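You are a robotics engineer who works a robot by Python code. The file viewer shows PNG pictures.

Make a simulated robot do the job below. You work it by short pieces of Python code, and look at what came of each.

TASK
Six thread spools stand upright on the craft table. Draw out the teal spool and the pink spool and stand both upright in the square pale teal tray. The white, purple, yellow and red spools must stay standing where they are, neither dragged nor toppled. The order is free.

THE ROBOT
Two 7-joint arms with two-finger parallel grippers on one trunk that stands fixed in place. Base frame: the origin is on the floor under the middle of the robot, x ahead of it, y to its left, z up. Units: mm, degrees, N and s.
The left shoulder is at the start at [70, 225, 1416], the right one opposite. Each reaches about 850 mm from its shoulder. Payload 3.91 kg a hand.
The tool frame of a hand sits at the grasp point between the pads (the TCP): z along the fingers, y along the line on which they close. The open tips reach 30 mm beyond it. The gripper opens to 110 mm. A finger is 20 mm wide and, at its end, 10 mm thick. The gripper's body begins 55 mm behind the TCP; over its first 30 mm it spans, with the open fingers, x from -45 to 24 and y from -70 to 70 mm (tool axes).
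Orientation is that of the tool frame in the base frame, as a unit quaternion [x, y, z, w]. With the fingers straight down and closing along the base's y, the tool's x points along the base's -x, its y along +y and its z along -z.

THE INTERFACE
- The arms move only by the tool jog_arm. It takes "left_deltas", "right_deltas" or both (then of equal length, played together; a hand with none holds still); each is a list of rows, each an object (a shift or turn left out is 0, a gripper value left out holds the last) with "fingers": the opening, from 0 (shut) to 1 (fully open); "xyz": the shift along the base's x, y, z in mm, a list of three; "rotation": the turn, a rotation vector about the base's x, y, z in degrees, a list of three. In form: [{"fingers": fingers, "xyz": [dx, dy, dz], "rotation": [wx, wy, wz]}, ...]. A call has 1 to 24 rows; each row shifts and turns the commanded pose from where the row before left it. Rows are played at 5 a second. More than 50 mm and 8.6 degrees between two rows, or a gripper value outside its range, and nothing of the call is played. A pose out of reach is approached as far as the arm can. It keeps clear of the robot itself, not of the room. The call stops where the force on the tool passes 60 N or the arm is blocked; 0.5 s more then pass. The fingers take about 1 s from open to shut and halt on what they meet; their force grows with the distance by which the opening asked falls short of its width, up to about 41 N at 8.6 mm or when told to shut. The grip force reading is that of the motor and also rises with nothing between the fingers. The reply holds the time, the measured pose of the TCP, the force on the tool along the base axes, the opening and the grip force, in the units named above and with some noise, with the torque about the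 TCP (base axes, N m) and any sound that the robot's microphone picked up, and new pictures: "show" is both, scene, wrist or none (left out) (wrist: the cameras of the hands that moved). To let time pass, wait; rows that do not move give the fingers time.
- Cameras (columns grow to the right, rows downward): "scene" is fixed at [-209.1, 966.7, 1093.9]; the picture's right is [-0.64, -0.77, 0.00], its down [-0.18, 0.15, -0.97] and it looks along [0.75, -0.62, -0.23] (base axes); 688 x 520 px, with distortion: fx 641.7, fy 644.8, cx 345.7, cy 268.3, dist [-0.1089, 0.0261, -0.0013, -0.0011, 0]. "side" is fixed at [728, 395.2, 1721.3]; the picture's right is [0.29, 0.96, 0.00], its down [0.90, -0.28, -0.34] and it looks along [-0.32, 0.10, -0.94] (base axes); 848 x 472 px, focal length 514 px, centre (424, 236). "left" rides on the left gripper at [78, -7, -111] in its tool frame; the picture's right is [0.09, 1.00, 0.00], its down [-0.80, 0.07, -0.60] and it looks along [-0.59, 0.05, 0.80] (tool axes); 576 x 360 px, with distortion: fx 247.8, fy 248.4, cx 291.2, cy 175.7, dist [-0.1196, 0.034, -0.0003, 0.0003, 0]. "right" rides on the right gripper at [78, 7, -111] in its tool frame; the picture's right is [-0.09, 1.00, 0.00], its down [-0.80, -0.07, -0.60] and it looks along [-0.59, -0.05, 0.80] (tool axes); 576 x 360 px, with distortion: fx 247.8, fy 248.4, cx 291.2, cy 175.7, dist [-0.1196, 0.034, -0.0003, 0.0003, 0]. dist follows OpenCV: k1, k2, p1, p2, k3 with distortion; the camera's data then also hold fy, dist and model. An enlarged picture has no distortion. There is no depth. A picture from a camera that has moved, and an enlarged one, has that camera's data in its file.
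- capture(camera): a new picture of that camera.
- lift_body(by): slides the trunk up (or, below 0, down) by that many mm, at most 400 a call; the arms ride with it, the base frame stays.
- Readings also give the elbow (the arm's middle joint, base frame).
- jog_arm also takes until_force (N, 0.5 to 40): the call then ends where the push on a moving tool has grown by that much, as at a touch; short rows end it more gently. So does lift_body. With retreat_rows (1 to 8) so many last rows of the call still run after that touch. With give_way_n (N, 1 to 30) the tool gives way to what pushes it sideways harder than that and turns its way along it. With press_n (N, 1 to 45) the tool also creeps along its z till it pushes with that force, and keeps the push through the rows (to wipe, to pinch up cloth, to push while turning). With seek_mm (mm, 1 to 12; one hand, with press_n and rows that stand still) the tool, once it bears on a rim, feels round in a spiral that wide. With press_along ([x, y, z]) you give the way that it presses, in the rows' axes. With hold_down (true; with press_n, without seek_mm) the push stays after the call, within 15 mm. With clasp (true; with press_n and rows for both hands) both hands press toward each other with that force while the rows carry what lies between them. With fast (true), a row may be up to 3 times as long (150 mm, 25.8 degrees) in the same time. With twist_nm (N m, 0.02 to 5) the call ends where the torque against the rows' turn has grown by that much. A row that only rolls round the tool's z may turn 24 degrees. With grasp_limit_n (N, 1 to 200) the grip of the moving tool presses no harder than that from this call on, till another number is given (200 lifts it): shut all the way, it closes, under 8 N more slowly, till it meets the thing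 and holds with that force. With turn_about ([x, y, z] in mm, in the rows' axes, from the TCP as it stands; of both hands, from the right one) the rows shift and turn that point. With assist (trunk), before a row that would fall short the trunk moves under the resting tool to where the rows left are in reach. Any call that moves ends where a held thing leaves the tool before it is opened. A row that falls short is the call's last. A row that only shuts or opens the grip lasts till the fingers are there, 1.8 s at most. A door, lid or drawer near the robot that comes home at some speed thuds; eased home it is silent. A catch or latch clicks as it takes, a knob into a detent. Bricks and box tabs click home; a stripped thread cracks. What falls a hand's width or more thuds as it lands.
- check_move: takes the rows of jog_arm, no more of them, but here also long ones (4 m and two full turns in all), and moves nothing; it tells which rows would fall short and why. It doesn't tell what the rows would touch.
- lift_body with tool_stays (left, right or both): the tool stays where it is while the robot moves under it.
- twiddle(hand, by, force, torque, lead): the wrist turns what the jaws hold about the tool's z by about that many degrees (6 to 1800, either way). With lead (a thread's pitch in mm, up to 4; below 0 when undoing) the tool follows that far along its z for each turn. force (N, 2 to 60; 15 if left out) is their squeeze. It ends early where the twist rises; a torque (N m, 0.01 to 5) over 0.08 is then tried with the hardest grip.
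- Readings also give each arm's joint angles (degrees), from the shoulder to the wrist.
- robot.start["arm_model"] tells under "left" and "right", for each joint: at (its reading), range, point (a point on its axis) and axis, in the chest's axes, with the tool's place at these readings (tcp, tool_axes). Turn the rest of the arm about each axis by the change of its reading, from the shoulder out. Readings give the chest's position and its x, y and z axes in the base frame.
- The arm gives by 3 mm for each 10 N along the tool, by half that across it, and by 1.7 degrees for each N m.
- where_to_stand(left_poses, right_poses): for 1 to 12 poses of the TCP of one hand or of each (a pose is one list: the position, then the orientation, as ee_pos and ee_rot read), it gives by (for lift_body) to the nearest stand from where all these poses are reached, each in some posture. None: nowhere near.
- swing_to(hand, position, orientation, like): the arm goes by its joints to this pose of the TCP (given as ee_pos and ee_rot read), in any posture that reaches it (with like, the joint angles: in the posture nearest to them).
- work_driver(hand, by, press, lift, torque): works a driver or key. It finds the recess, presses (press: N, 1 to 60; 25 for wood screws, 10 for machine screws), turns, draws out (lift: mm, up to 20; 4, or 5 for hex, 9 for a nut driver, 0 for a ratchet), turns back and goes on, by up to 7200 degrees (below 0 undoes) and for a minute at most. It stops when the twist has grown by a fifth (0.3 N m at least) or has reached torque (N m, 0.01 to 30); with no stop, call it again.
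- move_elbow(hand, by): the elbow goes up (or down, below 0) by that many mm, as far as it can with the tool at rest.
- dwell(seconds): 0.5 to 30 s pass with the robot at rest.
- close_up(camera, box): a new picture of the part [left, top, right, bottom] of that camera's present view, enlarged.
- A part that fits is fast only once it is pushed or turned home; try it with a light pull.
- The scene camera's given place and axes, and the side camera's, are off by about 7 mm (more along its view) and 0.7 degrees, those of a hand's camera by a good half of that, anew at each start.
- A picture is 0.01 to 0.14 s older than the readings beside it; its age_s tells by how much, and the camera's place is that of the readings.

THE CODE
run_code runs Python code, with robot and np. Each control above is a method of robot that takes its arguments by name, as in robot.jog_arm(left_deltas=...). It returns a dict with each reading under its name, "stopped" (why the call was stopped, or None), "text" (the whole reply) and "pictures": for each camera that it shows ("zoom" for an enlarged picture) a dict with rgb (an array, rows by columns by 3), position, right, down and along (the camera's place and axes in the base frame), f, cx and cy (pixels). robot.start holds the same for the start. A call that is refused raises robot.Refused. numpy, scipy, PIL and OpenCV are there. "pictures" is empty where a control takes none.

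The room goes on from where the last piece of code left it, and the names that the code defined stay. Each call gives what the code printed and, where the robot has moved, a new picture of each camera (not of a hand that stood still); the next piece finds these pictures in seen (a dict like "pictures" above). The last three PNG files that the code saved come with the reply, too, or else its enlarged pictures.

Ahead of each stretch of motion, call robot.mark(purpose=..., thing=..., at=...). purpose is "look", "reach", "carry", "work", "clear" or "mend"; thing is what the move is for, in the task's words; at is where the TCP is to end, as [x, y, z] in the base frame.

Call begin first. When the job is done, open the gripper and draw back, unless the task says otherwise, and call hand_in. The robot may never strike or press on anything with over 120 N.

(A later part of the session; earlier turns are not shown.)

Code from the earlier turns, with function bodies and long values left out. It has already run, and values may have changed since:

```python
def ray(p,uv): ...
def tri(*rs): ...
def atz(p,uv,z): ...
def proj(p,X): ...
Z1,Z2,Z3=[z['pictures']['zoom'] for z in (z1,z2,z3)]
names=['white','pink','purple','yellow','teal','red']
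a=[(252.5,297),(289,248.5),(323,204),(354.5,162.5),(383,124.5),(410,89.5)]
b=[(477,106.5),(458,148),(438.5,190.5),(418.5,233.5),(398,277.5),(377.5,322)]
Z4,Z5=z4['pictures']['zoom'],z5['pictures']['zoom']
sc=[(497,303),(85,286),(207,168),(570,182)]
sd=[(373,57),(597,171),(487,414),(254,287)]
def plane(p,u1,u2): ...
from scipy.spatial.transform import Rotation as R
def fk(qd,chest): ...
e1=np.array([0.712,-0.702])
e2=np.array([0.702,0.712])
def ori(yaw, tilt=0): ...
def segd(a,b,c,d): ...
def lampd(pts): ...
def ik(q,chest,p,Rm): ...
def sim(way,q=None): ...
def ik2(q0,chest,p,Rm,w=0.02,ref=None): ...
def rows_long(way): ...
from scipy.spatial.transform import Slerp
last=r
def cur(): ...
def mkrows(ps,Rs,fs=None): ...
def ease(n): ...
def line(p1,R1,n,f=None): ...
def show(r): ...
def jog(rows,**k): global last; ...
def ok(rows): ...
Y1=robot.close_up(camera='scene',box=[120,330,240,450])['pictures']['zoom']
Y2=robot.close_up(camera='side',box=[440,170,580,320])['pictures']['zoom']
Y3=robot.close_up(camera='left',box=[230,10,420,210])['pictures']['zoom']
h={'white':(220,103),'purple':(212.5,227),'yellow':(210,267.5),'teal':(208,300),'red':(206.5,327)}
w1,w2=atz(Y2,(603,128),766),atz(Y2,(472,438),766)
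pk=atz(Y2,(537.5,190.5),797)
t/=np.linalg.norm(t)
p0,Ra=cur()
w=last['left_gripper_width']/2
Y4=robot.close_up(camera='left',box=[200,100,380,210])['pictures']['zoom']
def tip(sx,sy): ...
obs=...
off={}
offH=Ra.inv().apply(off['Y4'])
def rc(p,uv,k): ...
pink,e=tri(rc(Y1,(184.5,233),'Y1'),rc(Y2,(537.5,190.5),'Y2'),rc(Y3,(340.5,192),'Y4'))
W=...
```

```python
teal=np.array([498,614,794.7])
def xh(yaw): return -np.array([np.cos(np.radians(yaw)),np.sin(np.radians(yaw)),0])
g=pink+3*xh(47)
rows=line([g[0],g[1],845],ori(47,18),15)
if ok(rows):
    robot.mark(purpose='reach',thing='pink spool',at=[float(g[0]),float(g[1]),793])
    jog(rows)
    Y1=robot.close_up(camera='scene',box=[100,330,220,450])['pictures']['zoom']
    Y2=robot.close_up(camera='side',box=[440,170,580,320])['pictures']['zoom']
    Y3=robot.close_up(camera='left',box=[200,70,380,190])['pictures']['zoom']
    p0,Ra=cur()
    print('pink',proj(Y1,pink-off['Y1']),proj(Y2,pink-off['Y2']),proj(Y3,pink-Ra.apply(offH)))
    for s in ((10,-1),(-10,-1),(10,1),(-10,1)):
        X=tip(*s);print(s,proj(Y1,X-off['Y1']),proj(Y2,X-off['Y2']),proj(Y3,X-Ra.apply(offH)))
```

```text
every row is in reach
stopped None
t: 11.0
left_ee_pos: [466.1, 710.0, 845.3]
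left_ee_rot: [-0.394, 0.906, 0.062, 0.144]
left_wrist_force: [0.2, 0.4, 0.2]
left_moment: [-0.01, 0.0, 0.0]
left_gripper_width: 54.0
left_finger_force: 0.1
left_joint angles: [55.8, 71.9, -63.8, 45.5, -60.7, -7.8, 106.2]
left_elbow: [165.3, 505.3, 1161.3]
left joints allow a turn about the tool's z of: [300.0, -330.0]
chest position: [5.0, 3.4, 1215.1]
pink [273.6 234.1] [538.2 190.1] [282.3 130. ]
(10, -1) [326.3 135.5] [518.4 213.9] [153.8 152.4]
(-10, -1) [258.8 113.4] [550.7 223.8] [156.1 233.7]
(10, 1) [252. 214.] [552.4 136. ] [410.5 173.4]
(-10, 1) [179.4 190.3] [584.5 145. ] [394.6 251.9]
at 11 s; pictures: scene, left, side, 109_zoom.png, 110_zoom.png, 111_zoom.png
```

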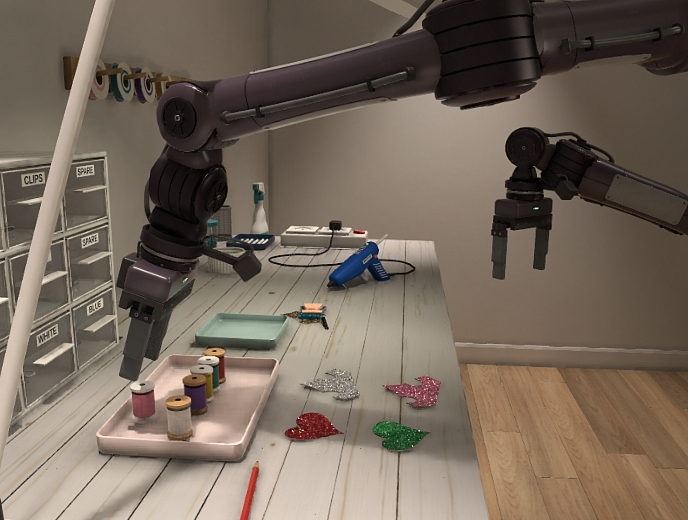

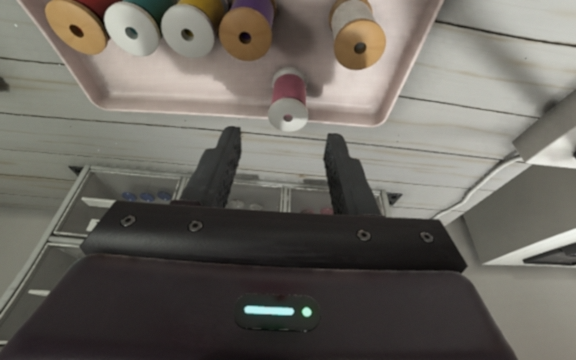

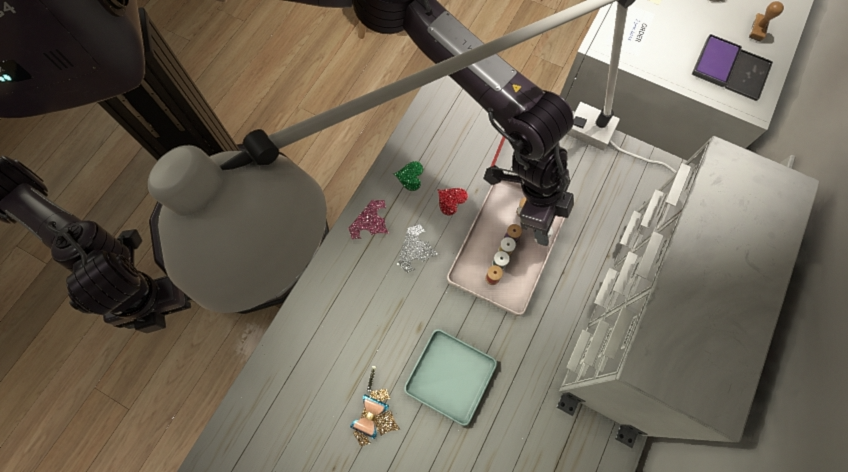

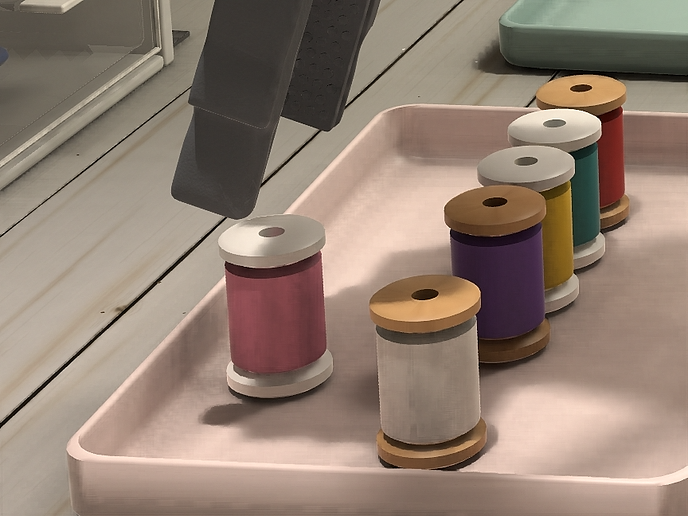

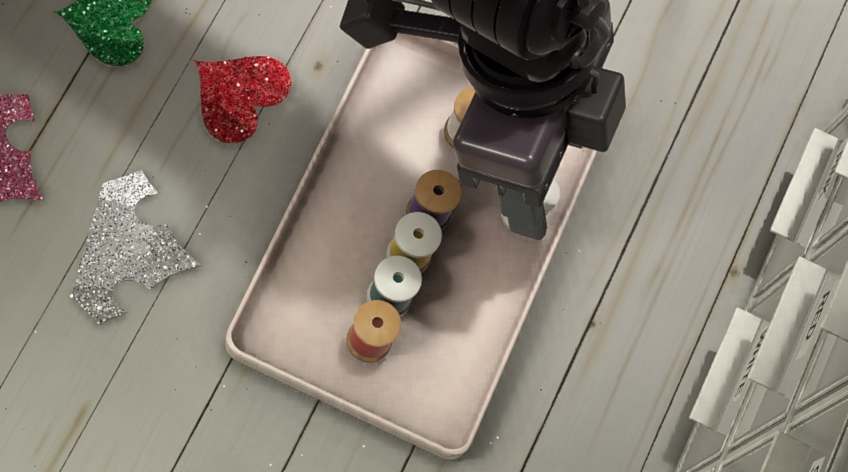

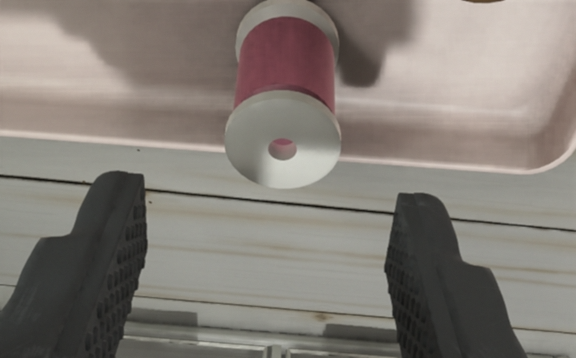

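```python
def camtool(p,pp,Rr): return Rr.inv().apply(p['position']-pp),[Rr.inv().apply(p[k]) for k in ('right','down','along')]
for p in (Y3,seen['left'],robot.capture(camera='left')['pictures']['left']):
    c_,ax=camtool(p,p0,Ra);print(p['position'],c_,np.array(ax).ravel()*100)
print({k:Y3[k] for k in ('f','cx','cy')},{k:Y4[k] for k in ('f','cx','cy')})
CP=np.array([78,-7,-111.]);CA=np.array([[0.0872,0.9962,0],[-0.8015,0.0701,-0.594],[-0.5917,0.0518,0.8045]])
def rawray(p,uv):
    o,d=ray(p,uv);v=np.array([d@p[k] for k in ('right','down','along')]);d=v@CA;return d/np.linalg.norm(d)
es=[]
for s,uv in obs['Y4']:
    d=rawray(Y4,uv);X=np.array([s[0],s[1]*27.8,30]);es.append(X-(CP+d*((X-CP)@d)))
print(np.array(es));CO=np.mean(es,0)
for s,uv in (((10,-1),(143,175)),((10,1),(400,193)),((-10,-1),(146,250)),((-10,1),(385,268))):
    d=rawray(Y3,uv);X=np.array([s[0],s[1]*27.8,30]);print(X-(CP+d*((X-CP)@d)))
def hray(p,uv):
    pp,Rr=cur();return pp+Rr.apply(CP+CO),Rr.apply(rawray(p,uv))
def hz(p,uv,z):
    o,d=hray(p,uv);return o+d*(z-o[2])/d[2]
print('pink',hz(Y3,(283,149),795.5),'tcp',p0)
```

```text
[397.8 625.9 929. ] [  76.9   -7.5 -113. ] [  8.8  99.6   0.  -80.1   7.1 -59.4 -59.2   5.2  80.5]
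[397.8 625.9 929. ] [  76.9   -7.5 -113. ] [  8.8  99.6   0.  -80.1   7.1 -59.4 -59.2   5.2  80.5]
[397.8 625.9 929. ] [  76.9   -7.5 -113. ] [  8.8  99.6   0.  -80.1   7.1 -59.4 -59.2   5.2  80.5]
{'f': 716.2, 'cx': 291.7, 'cy': 316.4} {'f': 771.8, 'cx': 292.0, 'cy': 245.6}
[[ 0.5  4.8  1.1]
 [-0.9  4.7  0.3]
 [ 0.9  5.2 -0.7]
 [ 0.1  5.2 -1. ]]
[0.5 4.8 1.1]
[ 0.8  5.1 -0.7]
[-0.6  4.9  0.5]
[ 0.4  5.1 -0.8]
pink [469.2 716.1 795.5] tcp [466.1 710.  845.3]
at 11 s; pictures: none, as the robot has not moved
```

```python
tg=p0+np.array([0.5,3.0,-52.5])
robot.mark(purpose='reach',thing='pink spool',at=[float(x) for x in tg])
jog(line(tg,None,5))
Y1=robot.close_up(camera='scene',box=[100,330,220,450])['pictures']['zoom']
Y3=robot.close_up(camera='left',box=[200,100,380,210])['pictures']['zoom']
# close only if the pink thread is really between the fingers
im=Y3['rgb'].astype(int);m=(im[...,0]-im[...,1]>35)&(im[...,2]>im[...,1]);m[:,:140]=0;m[:,400:]=0
print(m.sum(),np.argwhere(m).mean(0) if m.any() else None)
if last['stopped'] is None and m.sum()>1500 and abs(np.argwhere(m).mean(0)[1]-268)<20:
    jog([{'fingers':0.0}],grasp_limit_n=14)
    Y1=robot.close_up(camera='scene',box=[100,330,220,450])['pictures']['zoom']
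    Y3=robot.close_up(camera='left',box=[200,100,380,210])['pictures']['zoom']
```

```text
stopped None
t: 12.4
left_ee_pos: [467.3, 712.1, 792.3]
left_ee_rot: [-0.393, 0.906, 0.061, 0.144]
left_wrist_force: [0.0, -0.3, -0.4]
left_moment: [-0.02, 0.04, 0.02]
left_gripper_width: 54.0
left_finger_force: 0.1
left_joint angles: [52.2, 65.5, -64.7, 35.8, -54.5, -4.8, 102.8]
left_elbow: [187.8, 488.9, 1138.1]
left joints allow a turn about the tool's z of: [310.0, -320.0]
chest position: [5.3, 3.4, 1215.1]
8249 [131.7 270.8]
stopped None
t: 15.0
left_ee_pos: [466.3, 711.8, 793.8]
left_ee_rot: [-0.395, 0.905, 0.064, 0.144]
left_wrist_force: [0.6, -0.4, -0.2]
left_mean force: [-0.02, 0.06, -0.15]
left_moment: [0.01, 0.04, -0.01]
left_gripper_width: 27.1
left_finger_force: 11.4
left_joint angles: [52.1, 65.5, -64.5, 35.9, -54.5, -5.2, 103.1]
left_elbow: [187.8, 488.9, 1138.1]
left joints allow a turn about the tool's z of: [310.0, -320.0]
chest position: [5.2, 3.4, 1215.1]
at 15 s; pictures: scene, left, side, 116_zoom.png, 118_zoom.png, 119_zoom.png
```

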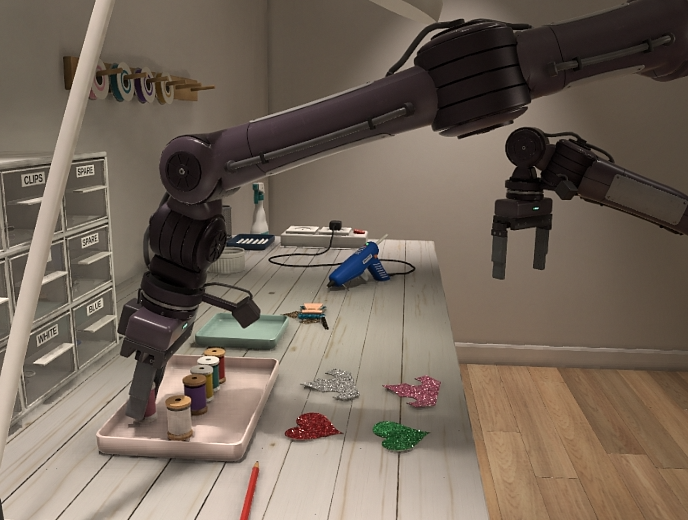

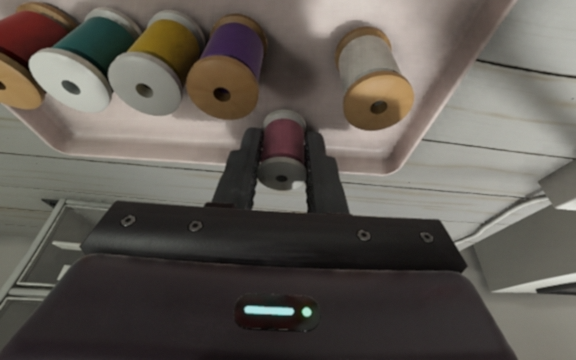

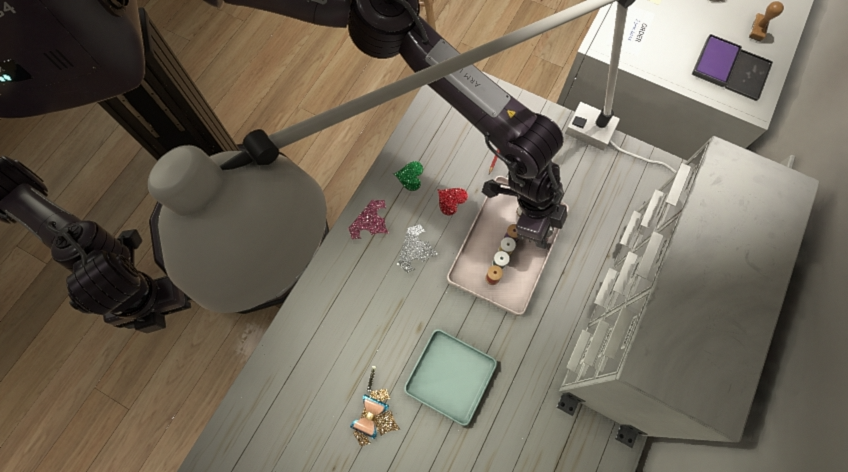

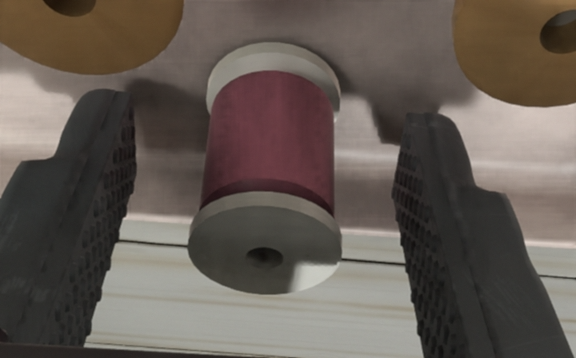

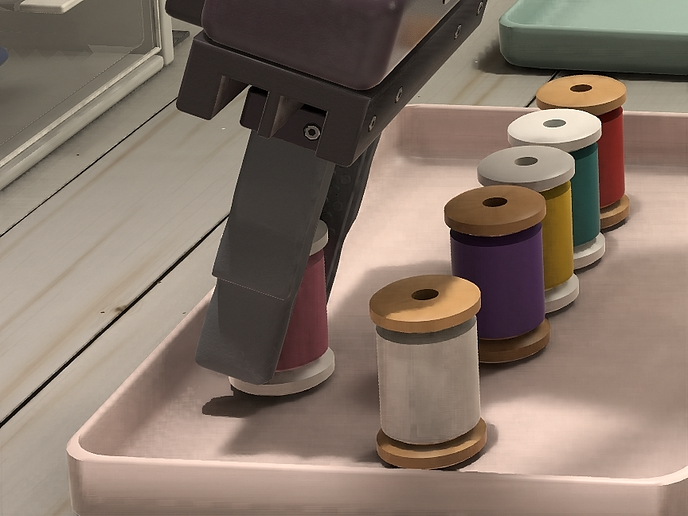

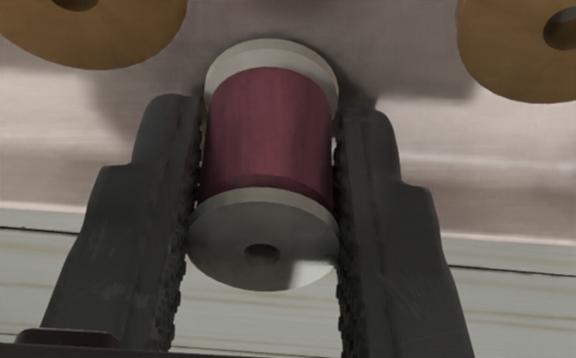

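```python
C2=np.array([tri(rc(Z4,sc[i],'Y1'),rc(Z5,sd[i],'Y2'))[0] for i in range(4)]);print(C2,C2.mean(0))
TC=C2.mean(0)[:2]
from scipy.interpolate import BSpline
def curve(ctrl,R1,n,f=None,r0=0.15,r1=0.9):
    p0,Ra=cur();cp=np.array([p0]+[np.array(c,float) for c in ctrl]);k=2;m=len(cp)
    kn=np.r_[[0]*k,np.linspace(0,1,m-k+1),[1]*k];pts=BSpline(kn,cp,k)(np.linspace(0,1,400))
    L=np.r_[0,np.cumsum(np.linalg.norm(np.diff(pts,axis=0),axis=1))];s=np.clip(ease(n),0,1)
    ps=np.stack([np.interp(s*L[-1],L,pts[:,j]) for j in range(3)],1)
    u=np.clip((np.linspace(0,1,n+1)-r0)/(r1-r0),0,1);u=np.clip(0.4*u+0.6*(3*u*u-2*u**3),0,1)
    Rs=Slerp([0,1],R.concatenate([Ra,Ra if R1 is None else R1]))(u)
    return mkrows(ps,Rs,None if f is None else f[0]+u*(f[1]-f[0])),ps
p0,Ra=cur()
A=np.r_[TC+20*e1-4*e2,0]+3.5*xh(0)
rows,ps=curve([[p0[0],p0[1],868],[p0[0]+50,p0[1]-62,868],[A[0]-45,A[1]+56,855],[A[0],A[1],850],[A[0],A[1],808]],ori(0,18),18,r0=0.25)
print(ps)
if ok(rows+[{'xyz':[0,0,-25]}]):
    robot.mark(purpose='carry',thing='pink spool',at=[float(A[0]),float(A[1]),793])
    jog(rows)
    Y1=robot.close_up(camera='scene',box=[180,280,310,370])['pictures']['zoom']
    Y2=robot.close_up(camera='side',box=[380,315,520,440])['pictures']['zoom']
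    Y3=robot.close_up(camera='left',box=[200,100,380,210])['pictures']['zoom']
```

```text
[[585.5 457.6 763.5]
 [670.1 545.4 765.6]
 [757.8 458.7 764.3]
 [672.3 371.6 762.6]] [671.4 458.3 764. ]
[[466.3 711.8 793.8]
 [466.4 711.7 803.6]
 [467.1 710.8 818.3]
 [469.4 707.9 836.9]
 [475.8 700.  857.1]
 [490.  682.4 867.9]
 [507.6 660.3 867.5]
 [526.2 636.7 866.3]
 [545.5 612.  864.6]
 [565.1 586.8 862.6]
 [584.7 561.6 860.5]
 [603.9 536.9 858.4]
 [622.3 513.2 856.3]
 [639.8 491.  854.4]
 [655.8 470.8 852.6]
 [669.3 453.9 846.5]
 [676.8 444.7 832. ]
 [679.  441.8 817.8]
 [679.4 441.4 808. ]]
every row is in reach
stopped None
t: 19.6
left_ee_pos: [682.5, 444.5, 806.9]
left_ee_rot: [-0.001, 0.988, 0.0, 0.155]
left_wrist_force: [0.9, 0.2, -1.0]
left_moment: [0.0, 0.01, 0.0]
left_gripper_width: 27.1
left_finger_force: 11.8
left_joint angles: [74.7, 25.7, -99.8, 12.4, -54.1, 15.1, 84.3]
left_elbow: [334.9, 339.6, 1137.9]
left joints allow a turn about the tool's z of: [300.0, -80.0]
chest position: [5.8, 2.1, 1215.7]
at 20 s; pictures: scene, left, side, 123_zoom.png, 124_zoom.png, 125_zoom.png
```

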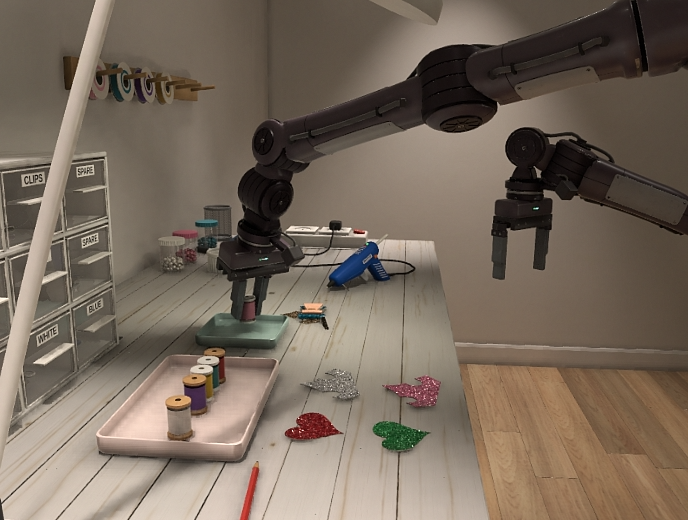

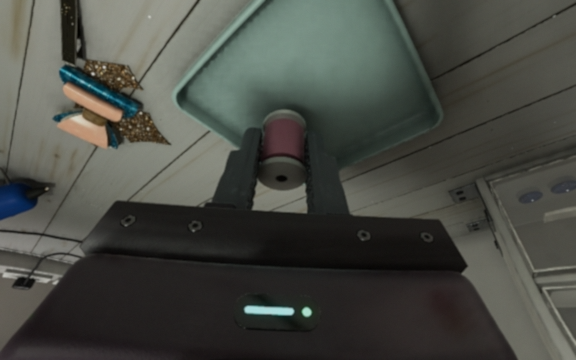

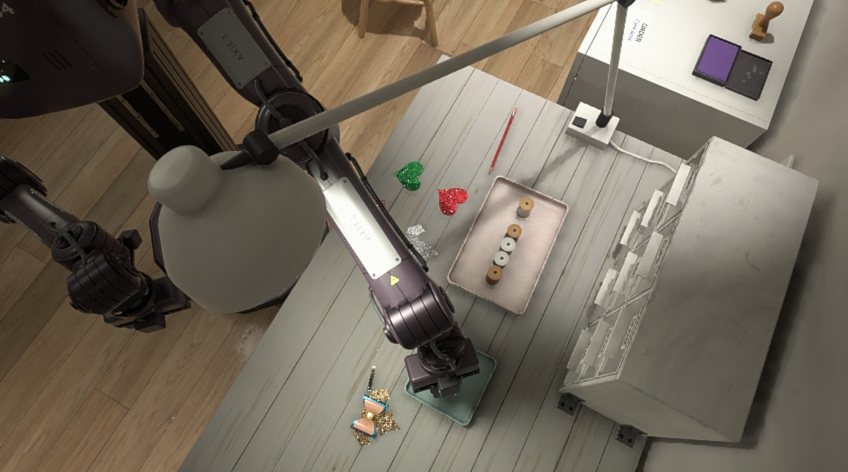

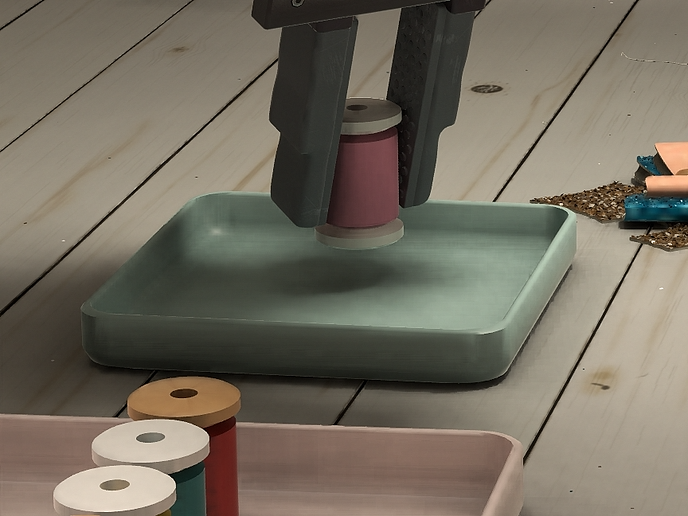

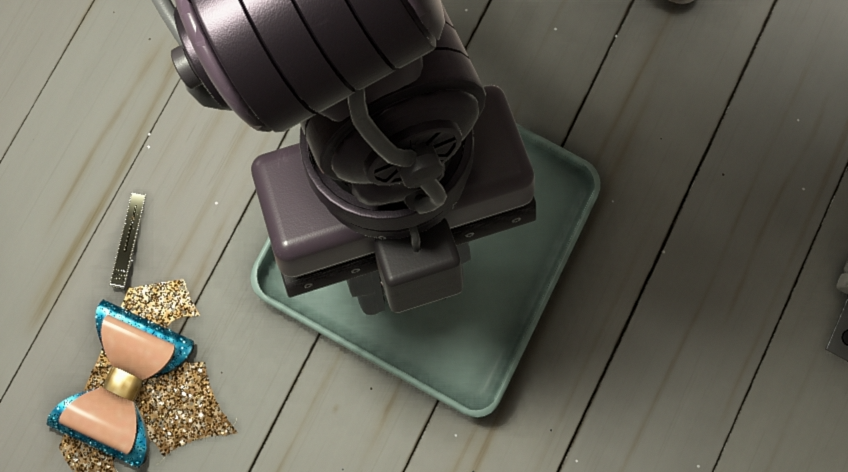

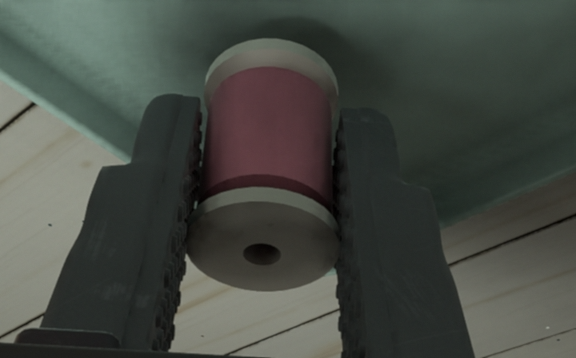

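```python
rows=[{'xyz':[0,0,-d]} for d in (4,4,2.5,1.5,1.5,1.5,1.5,1.5,1.5)]
robot.mark(purpose='carry',thing='pink spool',at=[682,444,793])
jog(rows,until_force=2.0)
Y1=robot.close_up(camera='scene',box=[180,280,310,370])['pictures']['zoom']
Y3=robot.close_up(camera='left',box=[200,100,380,210])['pictures']['zoom']
Y2=robot.close_up(camera='side',box=[440,170,580,320])['pictures']['zoom']
```

```text
stopped stopped in row 7 (left hand): the force on the tool changed by as much as was asked; the commanded pose now lies on the row's line, as far along as the tool got
t: 21.5
left_ee_pos: [683.3, 441.6, 794.3]
left_ee_rot: [0.0, 0.988, -0.001, 0.155]
left_wrist_force: [1.0, -0.3, 0.6]
left_moment: [0.03, 0.03, -0.04]
left_gripper_width: 27.1
left_finger_force: 11.6
left_joint angles: [74.8, 25.8, -113.1, 16.0, -47.2, 23.0, 95.7]
left_elbow: [335.7, 339.3, 1137.1]
left joints allow a turn about the tool's z of: [300.0, -80.0]
chest position: [6.1, 1.6, 1217.3]
stopped in row 7 (left hand): the force on the tool changed by as much as was asked; the commanded pose now lies on the row's line, as far along as the tool got
at 22 s; pictures: scene, left, side, 128_zoom.png, 129_zoom.png, 130_zoom.png
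```

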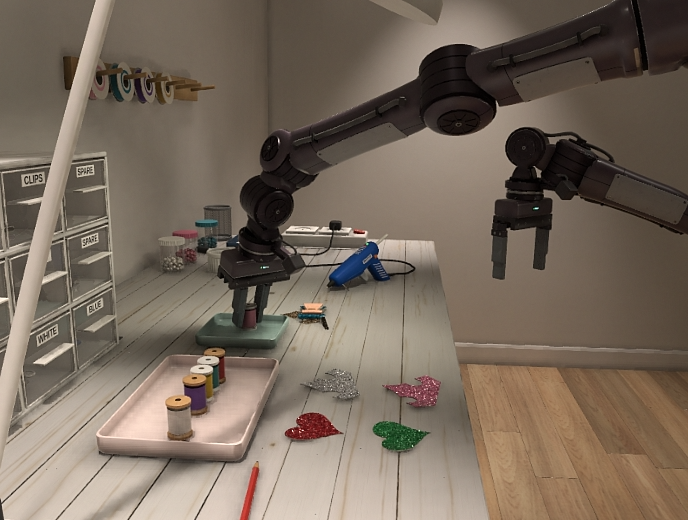

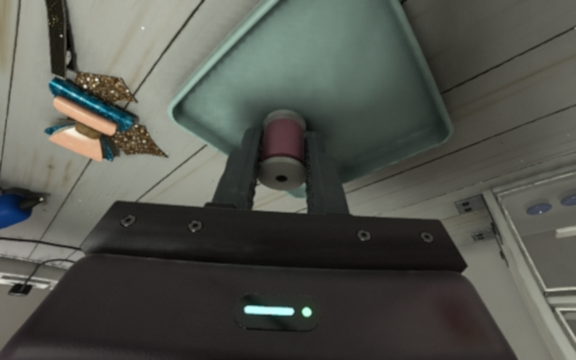

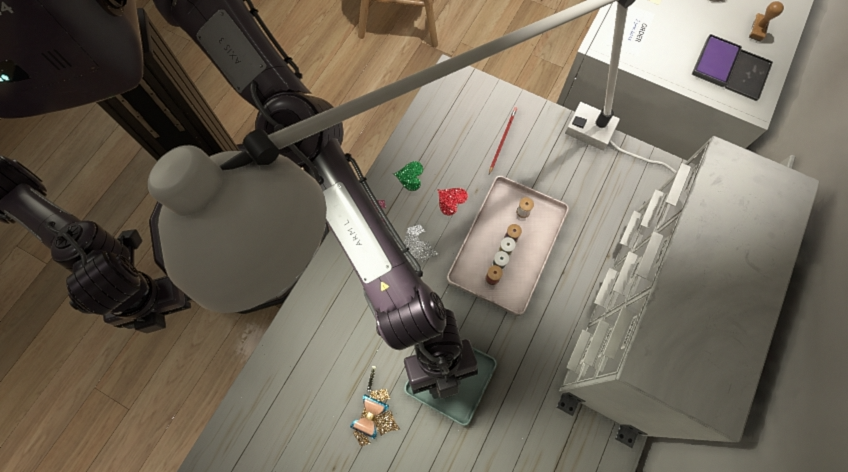

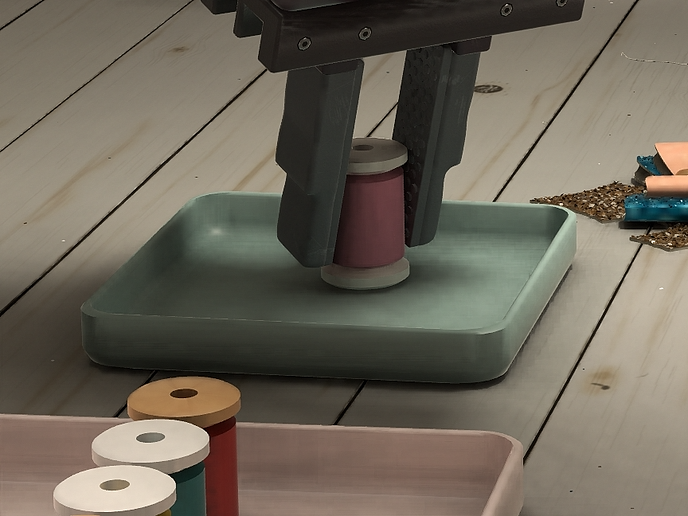

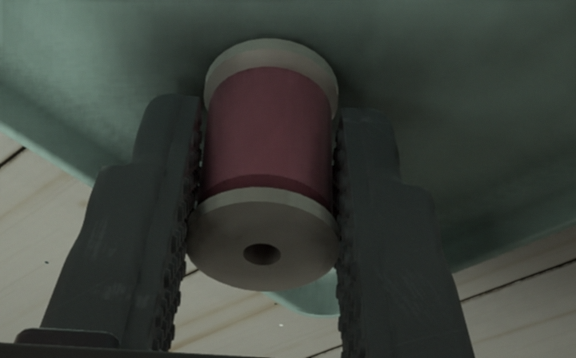

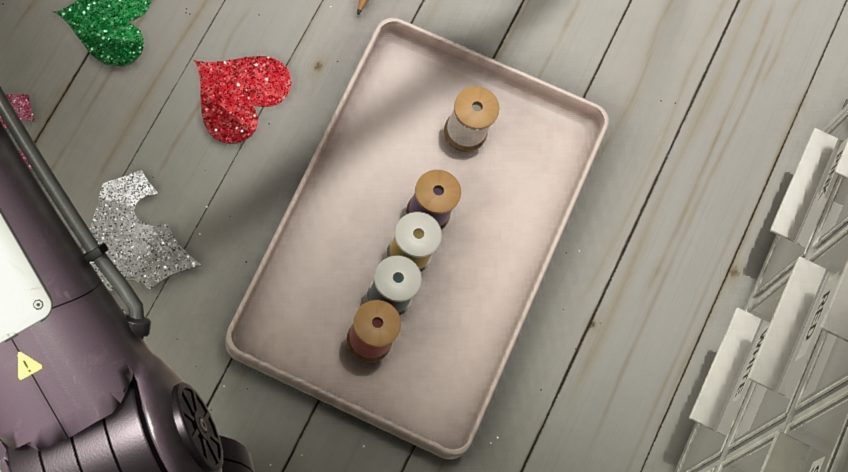

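```python
robot.mark(purpose='clear',thing='pink spool',at=[675,442,845])
jog([{'fingers':0.45}])
p0,Ra=cur()
g=teal+2.5*xh(-43.3)
rows,ps=curve([[p0[0]-12,p0[1],855],[p0[0]-60,p0[1]+45,855],[g[0]+30,g[1]-28,853],[g[0],g[1],845]],ori(-43.3,18),14,r0=0.25,r1=0.95)
print(ps)
if ok(rows+[{'xyz':[0,0,-55]}]):
    robot.mark(purpose='reach',thing='teal spool',at=[float(g[0]),float(g[1]),793])
    jog(rows)
    Y1=robot.close_up(camera='scene',box=[160,295,280,405])['pictures']['zoom']
    Y2=robot.close_up(camera='side',box=[460,210,550,300])['pictures']['zoom']
    Y3=robot.close_up(camera='left',box=[200,70,380,190])['pictures']['zoom']
```

```text
stopped None
t: 22.5
left_ee_pos: [683.0, 441.7, 794.0]
left_ee_rot: [0.0, 0.988, -0.002, 0.153]
left_wrist_force: [-0.3, -0.3, -1.2]
left_mean force: [-0.14, 0.07, 0.25]
left_moment: [0.01, -0.04, 0.02]
left_gripper_width: 50.1
left_finger_force: 0.2
left_joint angles: [74.8, 25.7, -113.3, 15.7, -47.2, 23.3, 95.8]
left_elbow: [337.3, 339.5, 1136.6]
left joints allow a turn about the tool's z of: [300.0, -80.0]
chest position: [6.2, 1.7, 1217.3]
[[683.  441.7 794. ]
 [681.1 441.8 803.1]
 [677.3 442.7 817.4]
 [670.5 445.8 835.1]
 [657.7 454.8 851.5]
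 [639.2 471.6 855. ]
 [619.7 490.9 854.8]
 [599.8 511.1 854.5]
 [580.1 531.5 854.1]
 [561.1 551.2 853.6]
 [543.2 569.6 852.5]
 [527.1 585.8 850.8]
 [513.4 599.3 848.8]
 [502.9 609.4 846.6]
 [496.2 615.7 845. ]]
every row is in reach
stopped None
t: 25.8
left_ee_pos: [493.7, 617.9, 845.4]
left_ee_rot: [0.365, 0.918, -0.057, 0.147]
left_wrist_force: [1.2, -0.3, -0.1]
left_moment: [0.0, -0.01, -0.02]
left_gripper_width: 50.1
left_finger_force: 0.0
left_joint angles: [76.8, 64.2, -98.2, 36.8, -65.1, 29.0, 24.3]
left_elbow: [216.0, 486.5, 1178.6]
left joints allow a turn about the tool's z of: [220.0, -180.0]
chest position: [4.4, 3.4, 1215.7]
at 26 s; pictures: scene, left, side, 135_zoom.png, 136_zoom.png, 137_zoom.png
```

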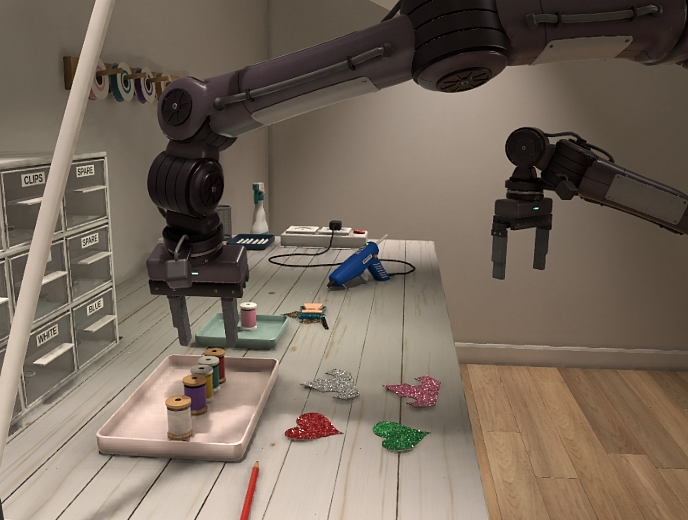

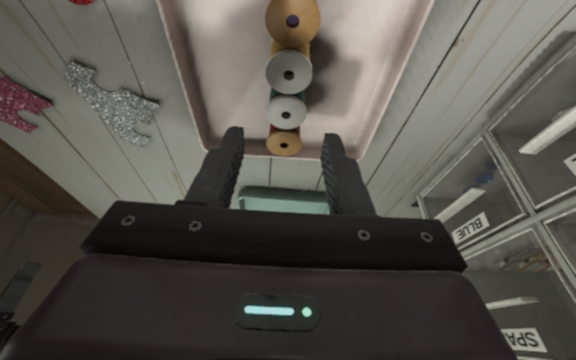

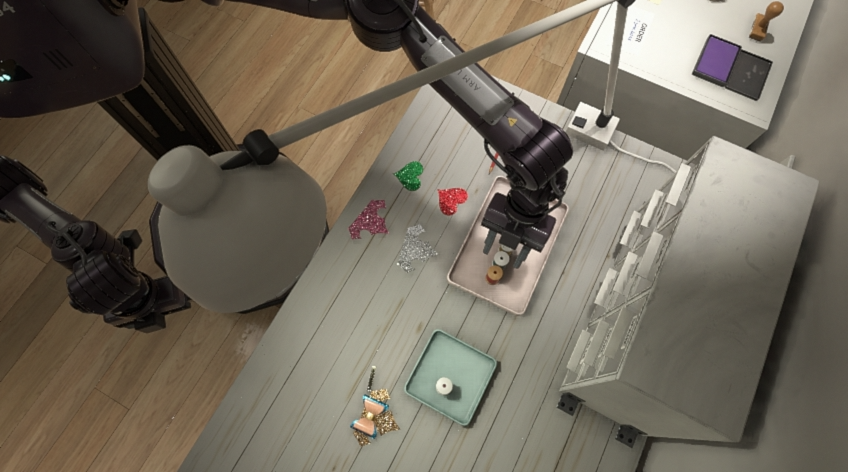

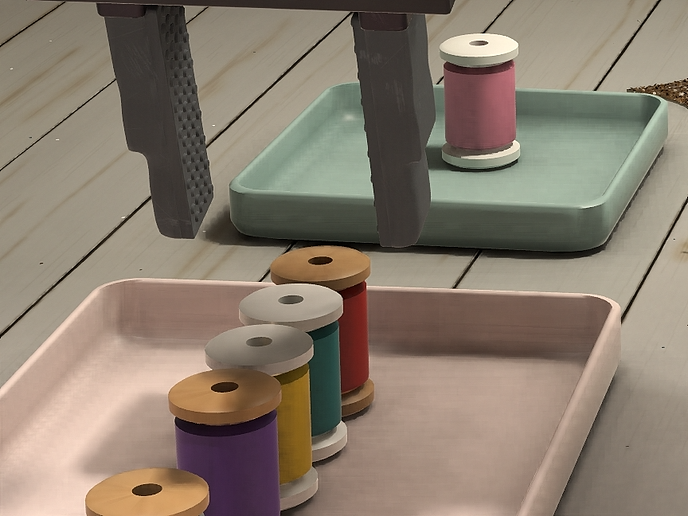

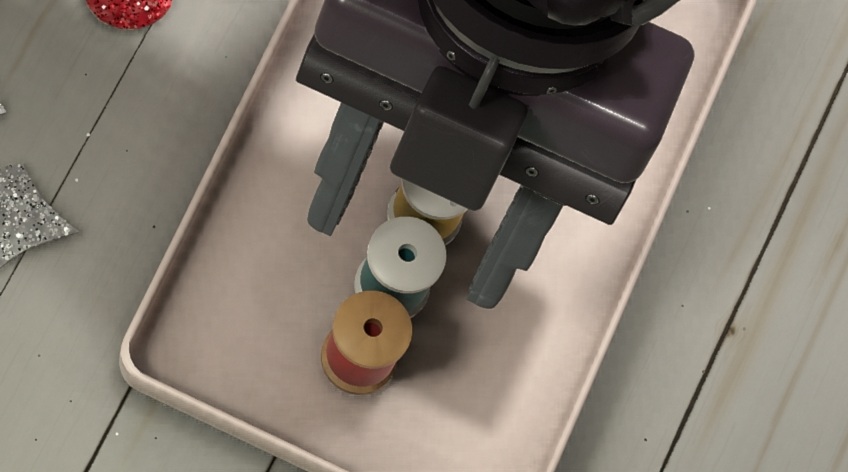

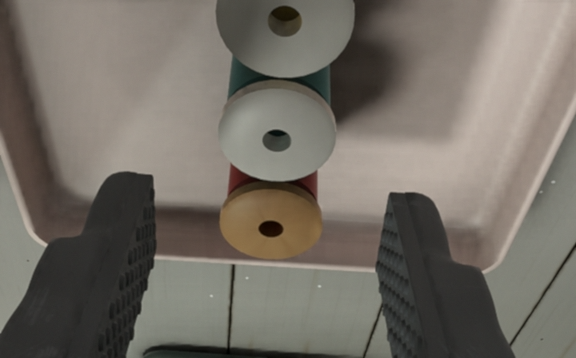

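```python
p0,Ra=cur();fw=-xh(-43.3);cl=np.array([-fw[1],fw[0],0])
for n,uv in (('yellow',(285,21)),('teal',(276.5,140.5)),('red',(271,228.5))):
    X=hz(Y3,uv,795);print(n,X,(X-p0)@fw,(X-p0)@cl)
print((teal-p0)@fw,(teal-p0)@cl)
w=25.85
for s in ((10,-1),(-10,-1),(10,1),(-10,1)):
    X=p0+Ra.apply([s[0],s[1]*w,30]);print(s,proj(Y1,X-off['Y1']),proj(Y2,X-off['Y2']))
Y5=robot.close_up(camera='side',box=[380,315,520,440])['pictures']['zoom']
```

```text
yellow [474.8 635.9 795. ] -26.107638332353016 0.0846405729286636
teal [497.4 614.9 795. ] 4.742807478692293 0.38267443508015747
red [520.  594.3 795. ] 35.3418837101646 0.8830088293072902
5.804114434342765 0.11070516272462065
(10, -1) [376.  244.2] [355.1 191.6]
(-10, -1) [392.  199.1] [335.3 232.1]
(10, 1) [189.  239.5] [490.1 253.4]
(-10, 1) [208.8 194.7] [471.8 295. ]
at 26 s; pictures: 139_zoom.png
```

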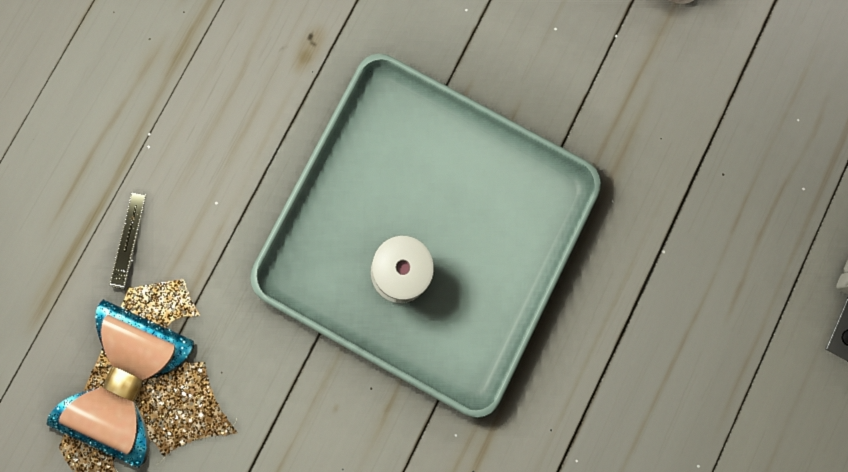

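```python
tg=p0+0.8*fw+0.3*cl+np.array([0,0,-52])
robot.mark(purpose='reach',thing='teal spool',at=[float(x) for x in tg])
jog(line(tg,None,5))
Y3=robot.close_up(camera='left',box=[200,100,380,210])['pictures']['zoom']
Y1=robot.close_up(camera='scene',box=[160,315,280,425])['pictures']['zoom']
Y2=robot.close_up(camera='side',box=[460,210,550,300])['pictures']['zoom']
```

```text
stopped None
t: 27.7
left_ee_pos: [494.1, 615.5, 793.6]
left_ee_rot: [0.365, 0.918, -0.057, 0.147]
left_wrist_force: [0.0, 0.0, -0.1]
left_moment: [-0.03, -0.02, -0.03]
left_gripper_width: 50.1
left_finger_force: 0.1
left_joint angles: [70.2, 58.5, -101.7, 29.8, -56.8, 35.1, 27.1]
left_elbow: [232.8, 471.5, 1153.7]
left joints allow a turn about the tool's z of: [230.0, -150.0]
chest position: [4.5, 3.4, 1214.9]
at 28 s; pictures: scene, left, side, 141_zoom.png, 142_zoom.png, 143_zoom.png
```

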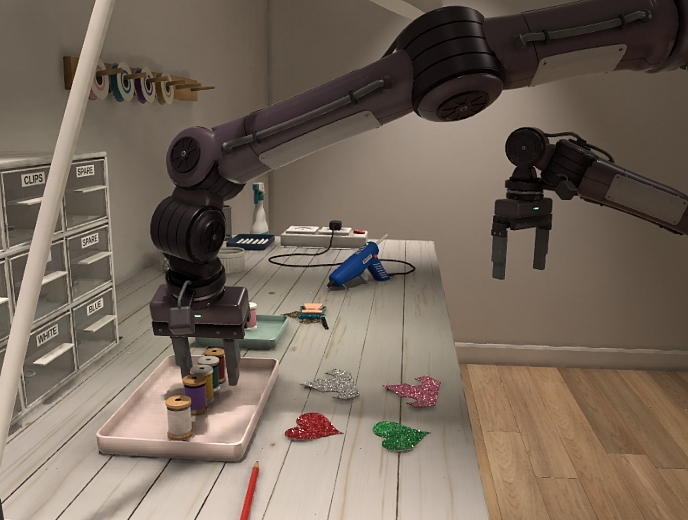

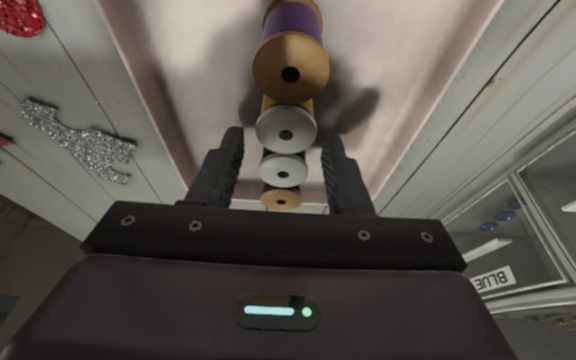

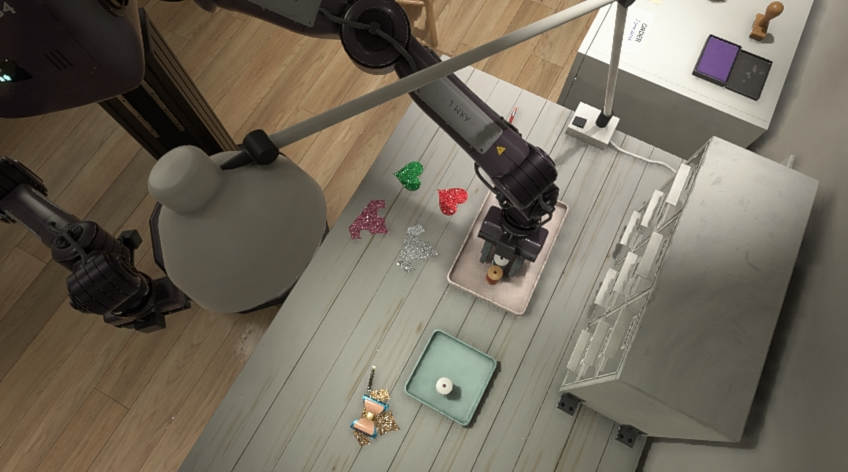

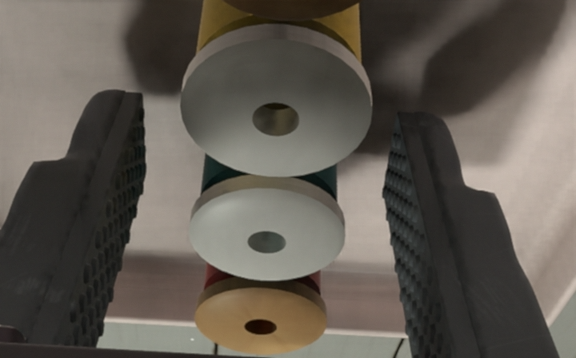

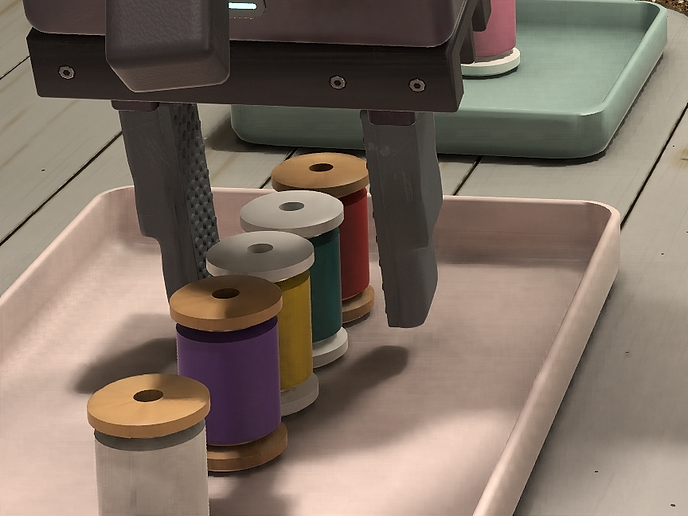

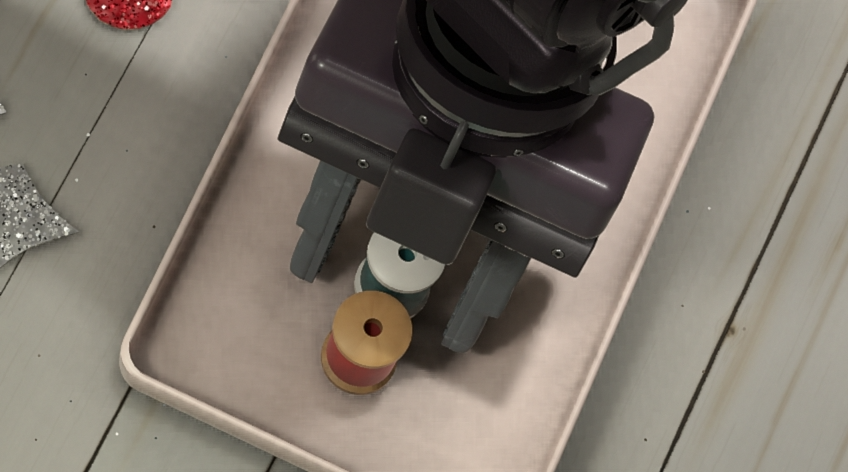

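```python
p0,Ra=cur();X=hz(Y3,(266.5,242),795);print((X-p0)@fw,(X-p0)@cl)
jog([{'fingers':0.0}],grasp_limit_n=14)
Y3=robot.close_up(camera='left',box=[200,100,380,210])['pictures']['zoom']
Y1=robot.close_up(camera='scene',box=[160,315,280,425])['pictures']['zoom']
Y2=robot.close_up(camera='side',box=[460,210,550,300])['pictures']['zoom']
```

```text
2.411784874800711 0.513269505336658
stopped None
t: 30.1
left_ee_pos: [494.9, 616.7, 794.1]
left_ee_rot: [0.366, 0.917, -0.058, 0.147]
left_wrist_force: [0.0, -1.0, 2.4]
left_mean force: [-0.07, -0.01, 0.35]
left_moment: [-0.04, 0.0, 0.02]
left_gripper_width: 26.8
left_finger_force: 11.5
left_joint angles: [70.2, 58.5, -101.6, 29.6, -57.0, 35.2, 26.8]
left_elbow: [232.8, 471.5, 1153.7]
left joints allow a turn about the tool's z of: [230.0, -150.0]
chest position: [4.1, 3.2, 1214.9]
at 30 s; pictures: scene, left, side, 146_zoom.png, 147_zoom.png, 148_zoom.png
```

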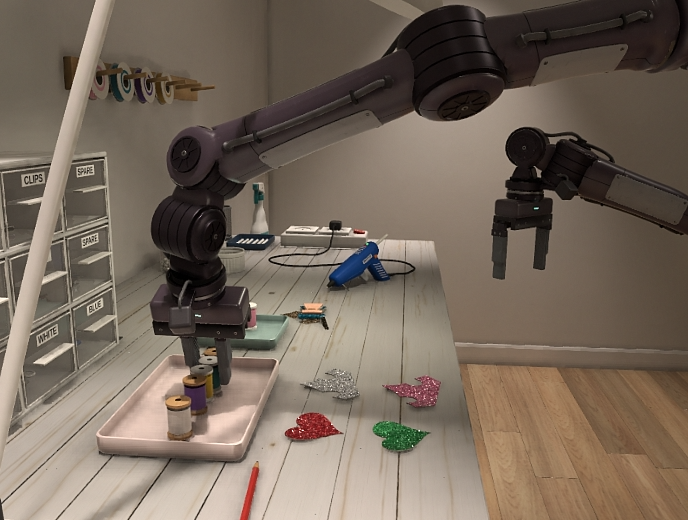

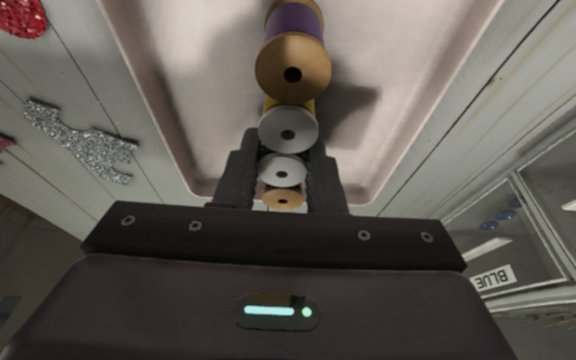

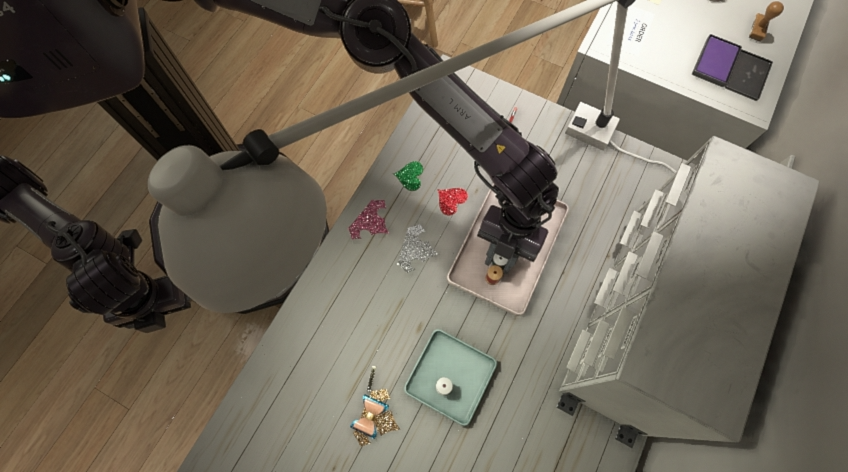

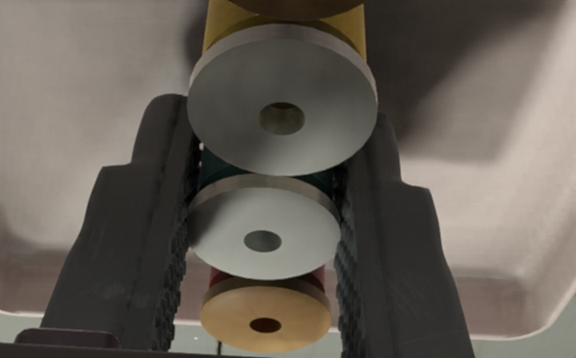

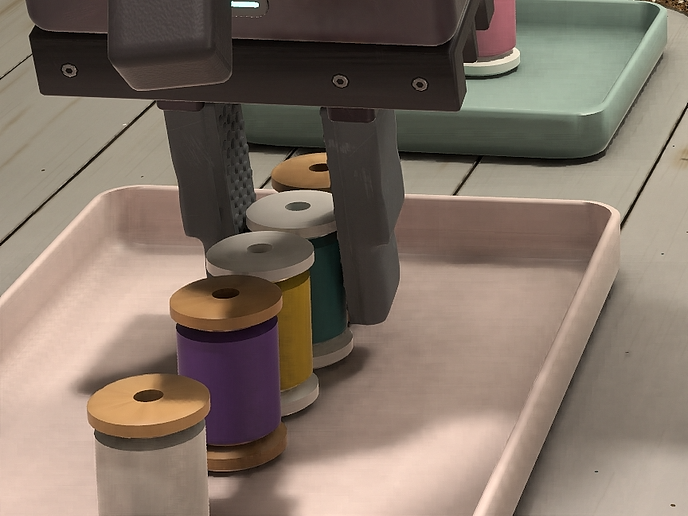

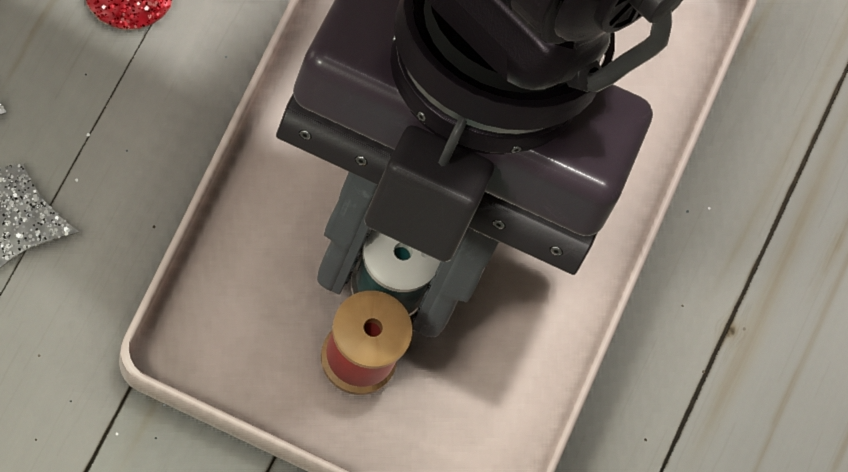

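```python
B=np.r_[TC-25*e1-6*e2,0]+2.5*xh(-25)
robot.mark(purpose='carry',thing='teal spool',at=[float(B[0]),float(B[1]),794])
jog([{'xyz':[0,0,d]} for d in (2,3,4,5,5,5,4)])
Y3=robot.close_up(camera='left',box=[200,80,380,210])['pictures']['zoom']
Y1=robot.close_up(camera='scene',box=[160,315,280,425])['pictures']['zoom']
Y2=robot.close_up(camera='side',box=[460,210,550,300])['pictures']['zoom']
o,d=ray(Y2,(402,253));X=o+d*(795-o[2])/d[2];print('expected teal top',proj(Y2,X+[0,0,28]))
o,d=ray(Y2,(556,251));X=o+d*(860-o[2])/d[2];print('expected screw',proj(Y2,X+[0,0,28]))
o,d=ray(Y1,(297,206));X=o+d*(795-o[2])/d[2];print('expected teal top',proj(Y1,X+[0,0,28]))
```

```text
stopped None
t: 31.7
left_ee_pos: [494.9, 613.9, 821.6]
left_ee_rot: [0.366, 0.917, -0.058, 0.147]
left_wrist_force: [0.0, 0.7, 0.2]
left_moment: [0.0, -0.02, -0.02]
left_gripper_width: 26.8
left_finger_force: 12.2
left_joint angles: [74.1, 62.4, -100.2, 35.2, -60.9, 31.5, 26.1]
left_elbow: [221.1, 481.2, 1169.5]
left joints allow a turn about the tool's z of: [220.0, -160.0]
chest position: [4.4, 3.4, 1214.9]
expected teal top [413.3 229.2]
expected screw [572.8 225.3]
expected teal top [292.1 109.6]
at 32 s; pictures: scene, left, side, 151_zoom.png, 152_zoom.png, 153_zoom.png
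```

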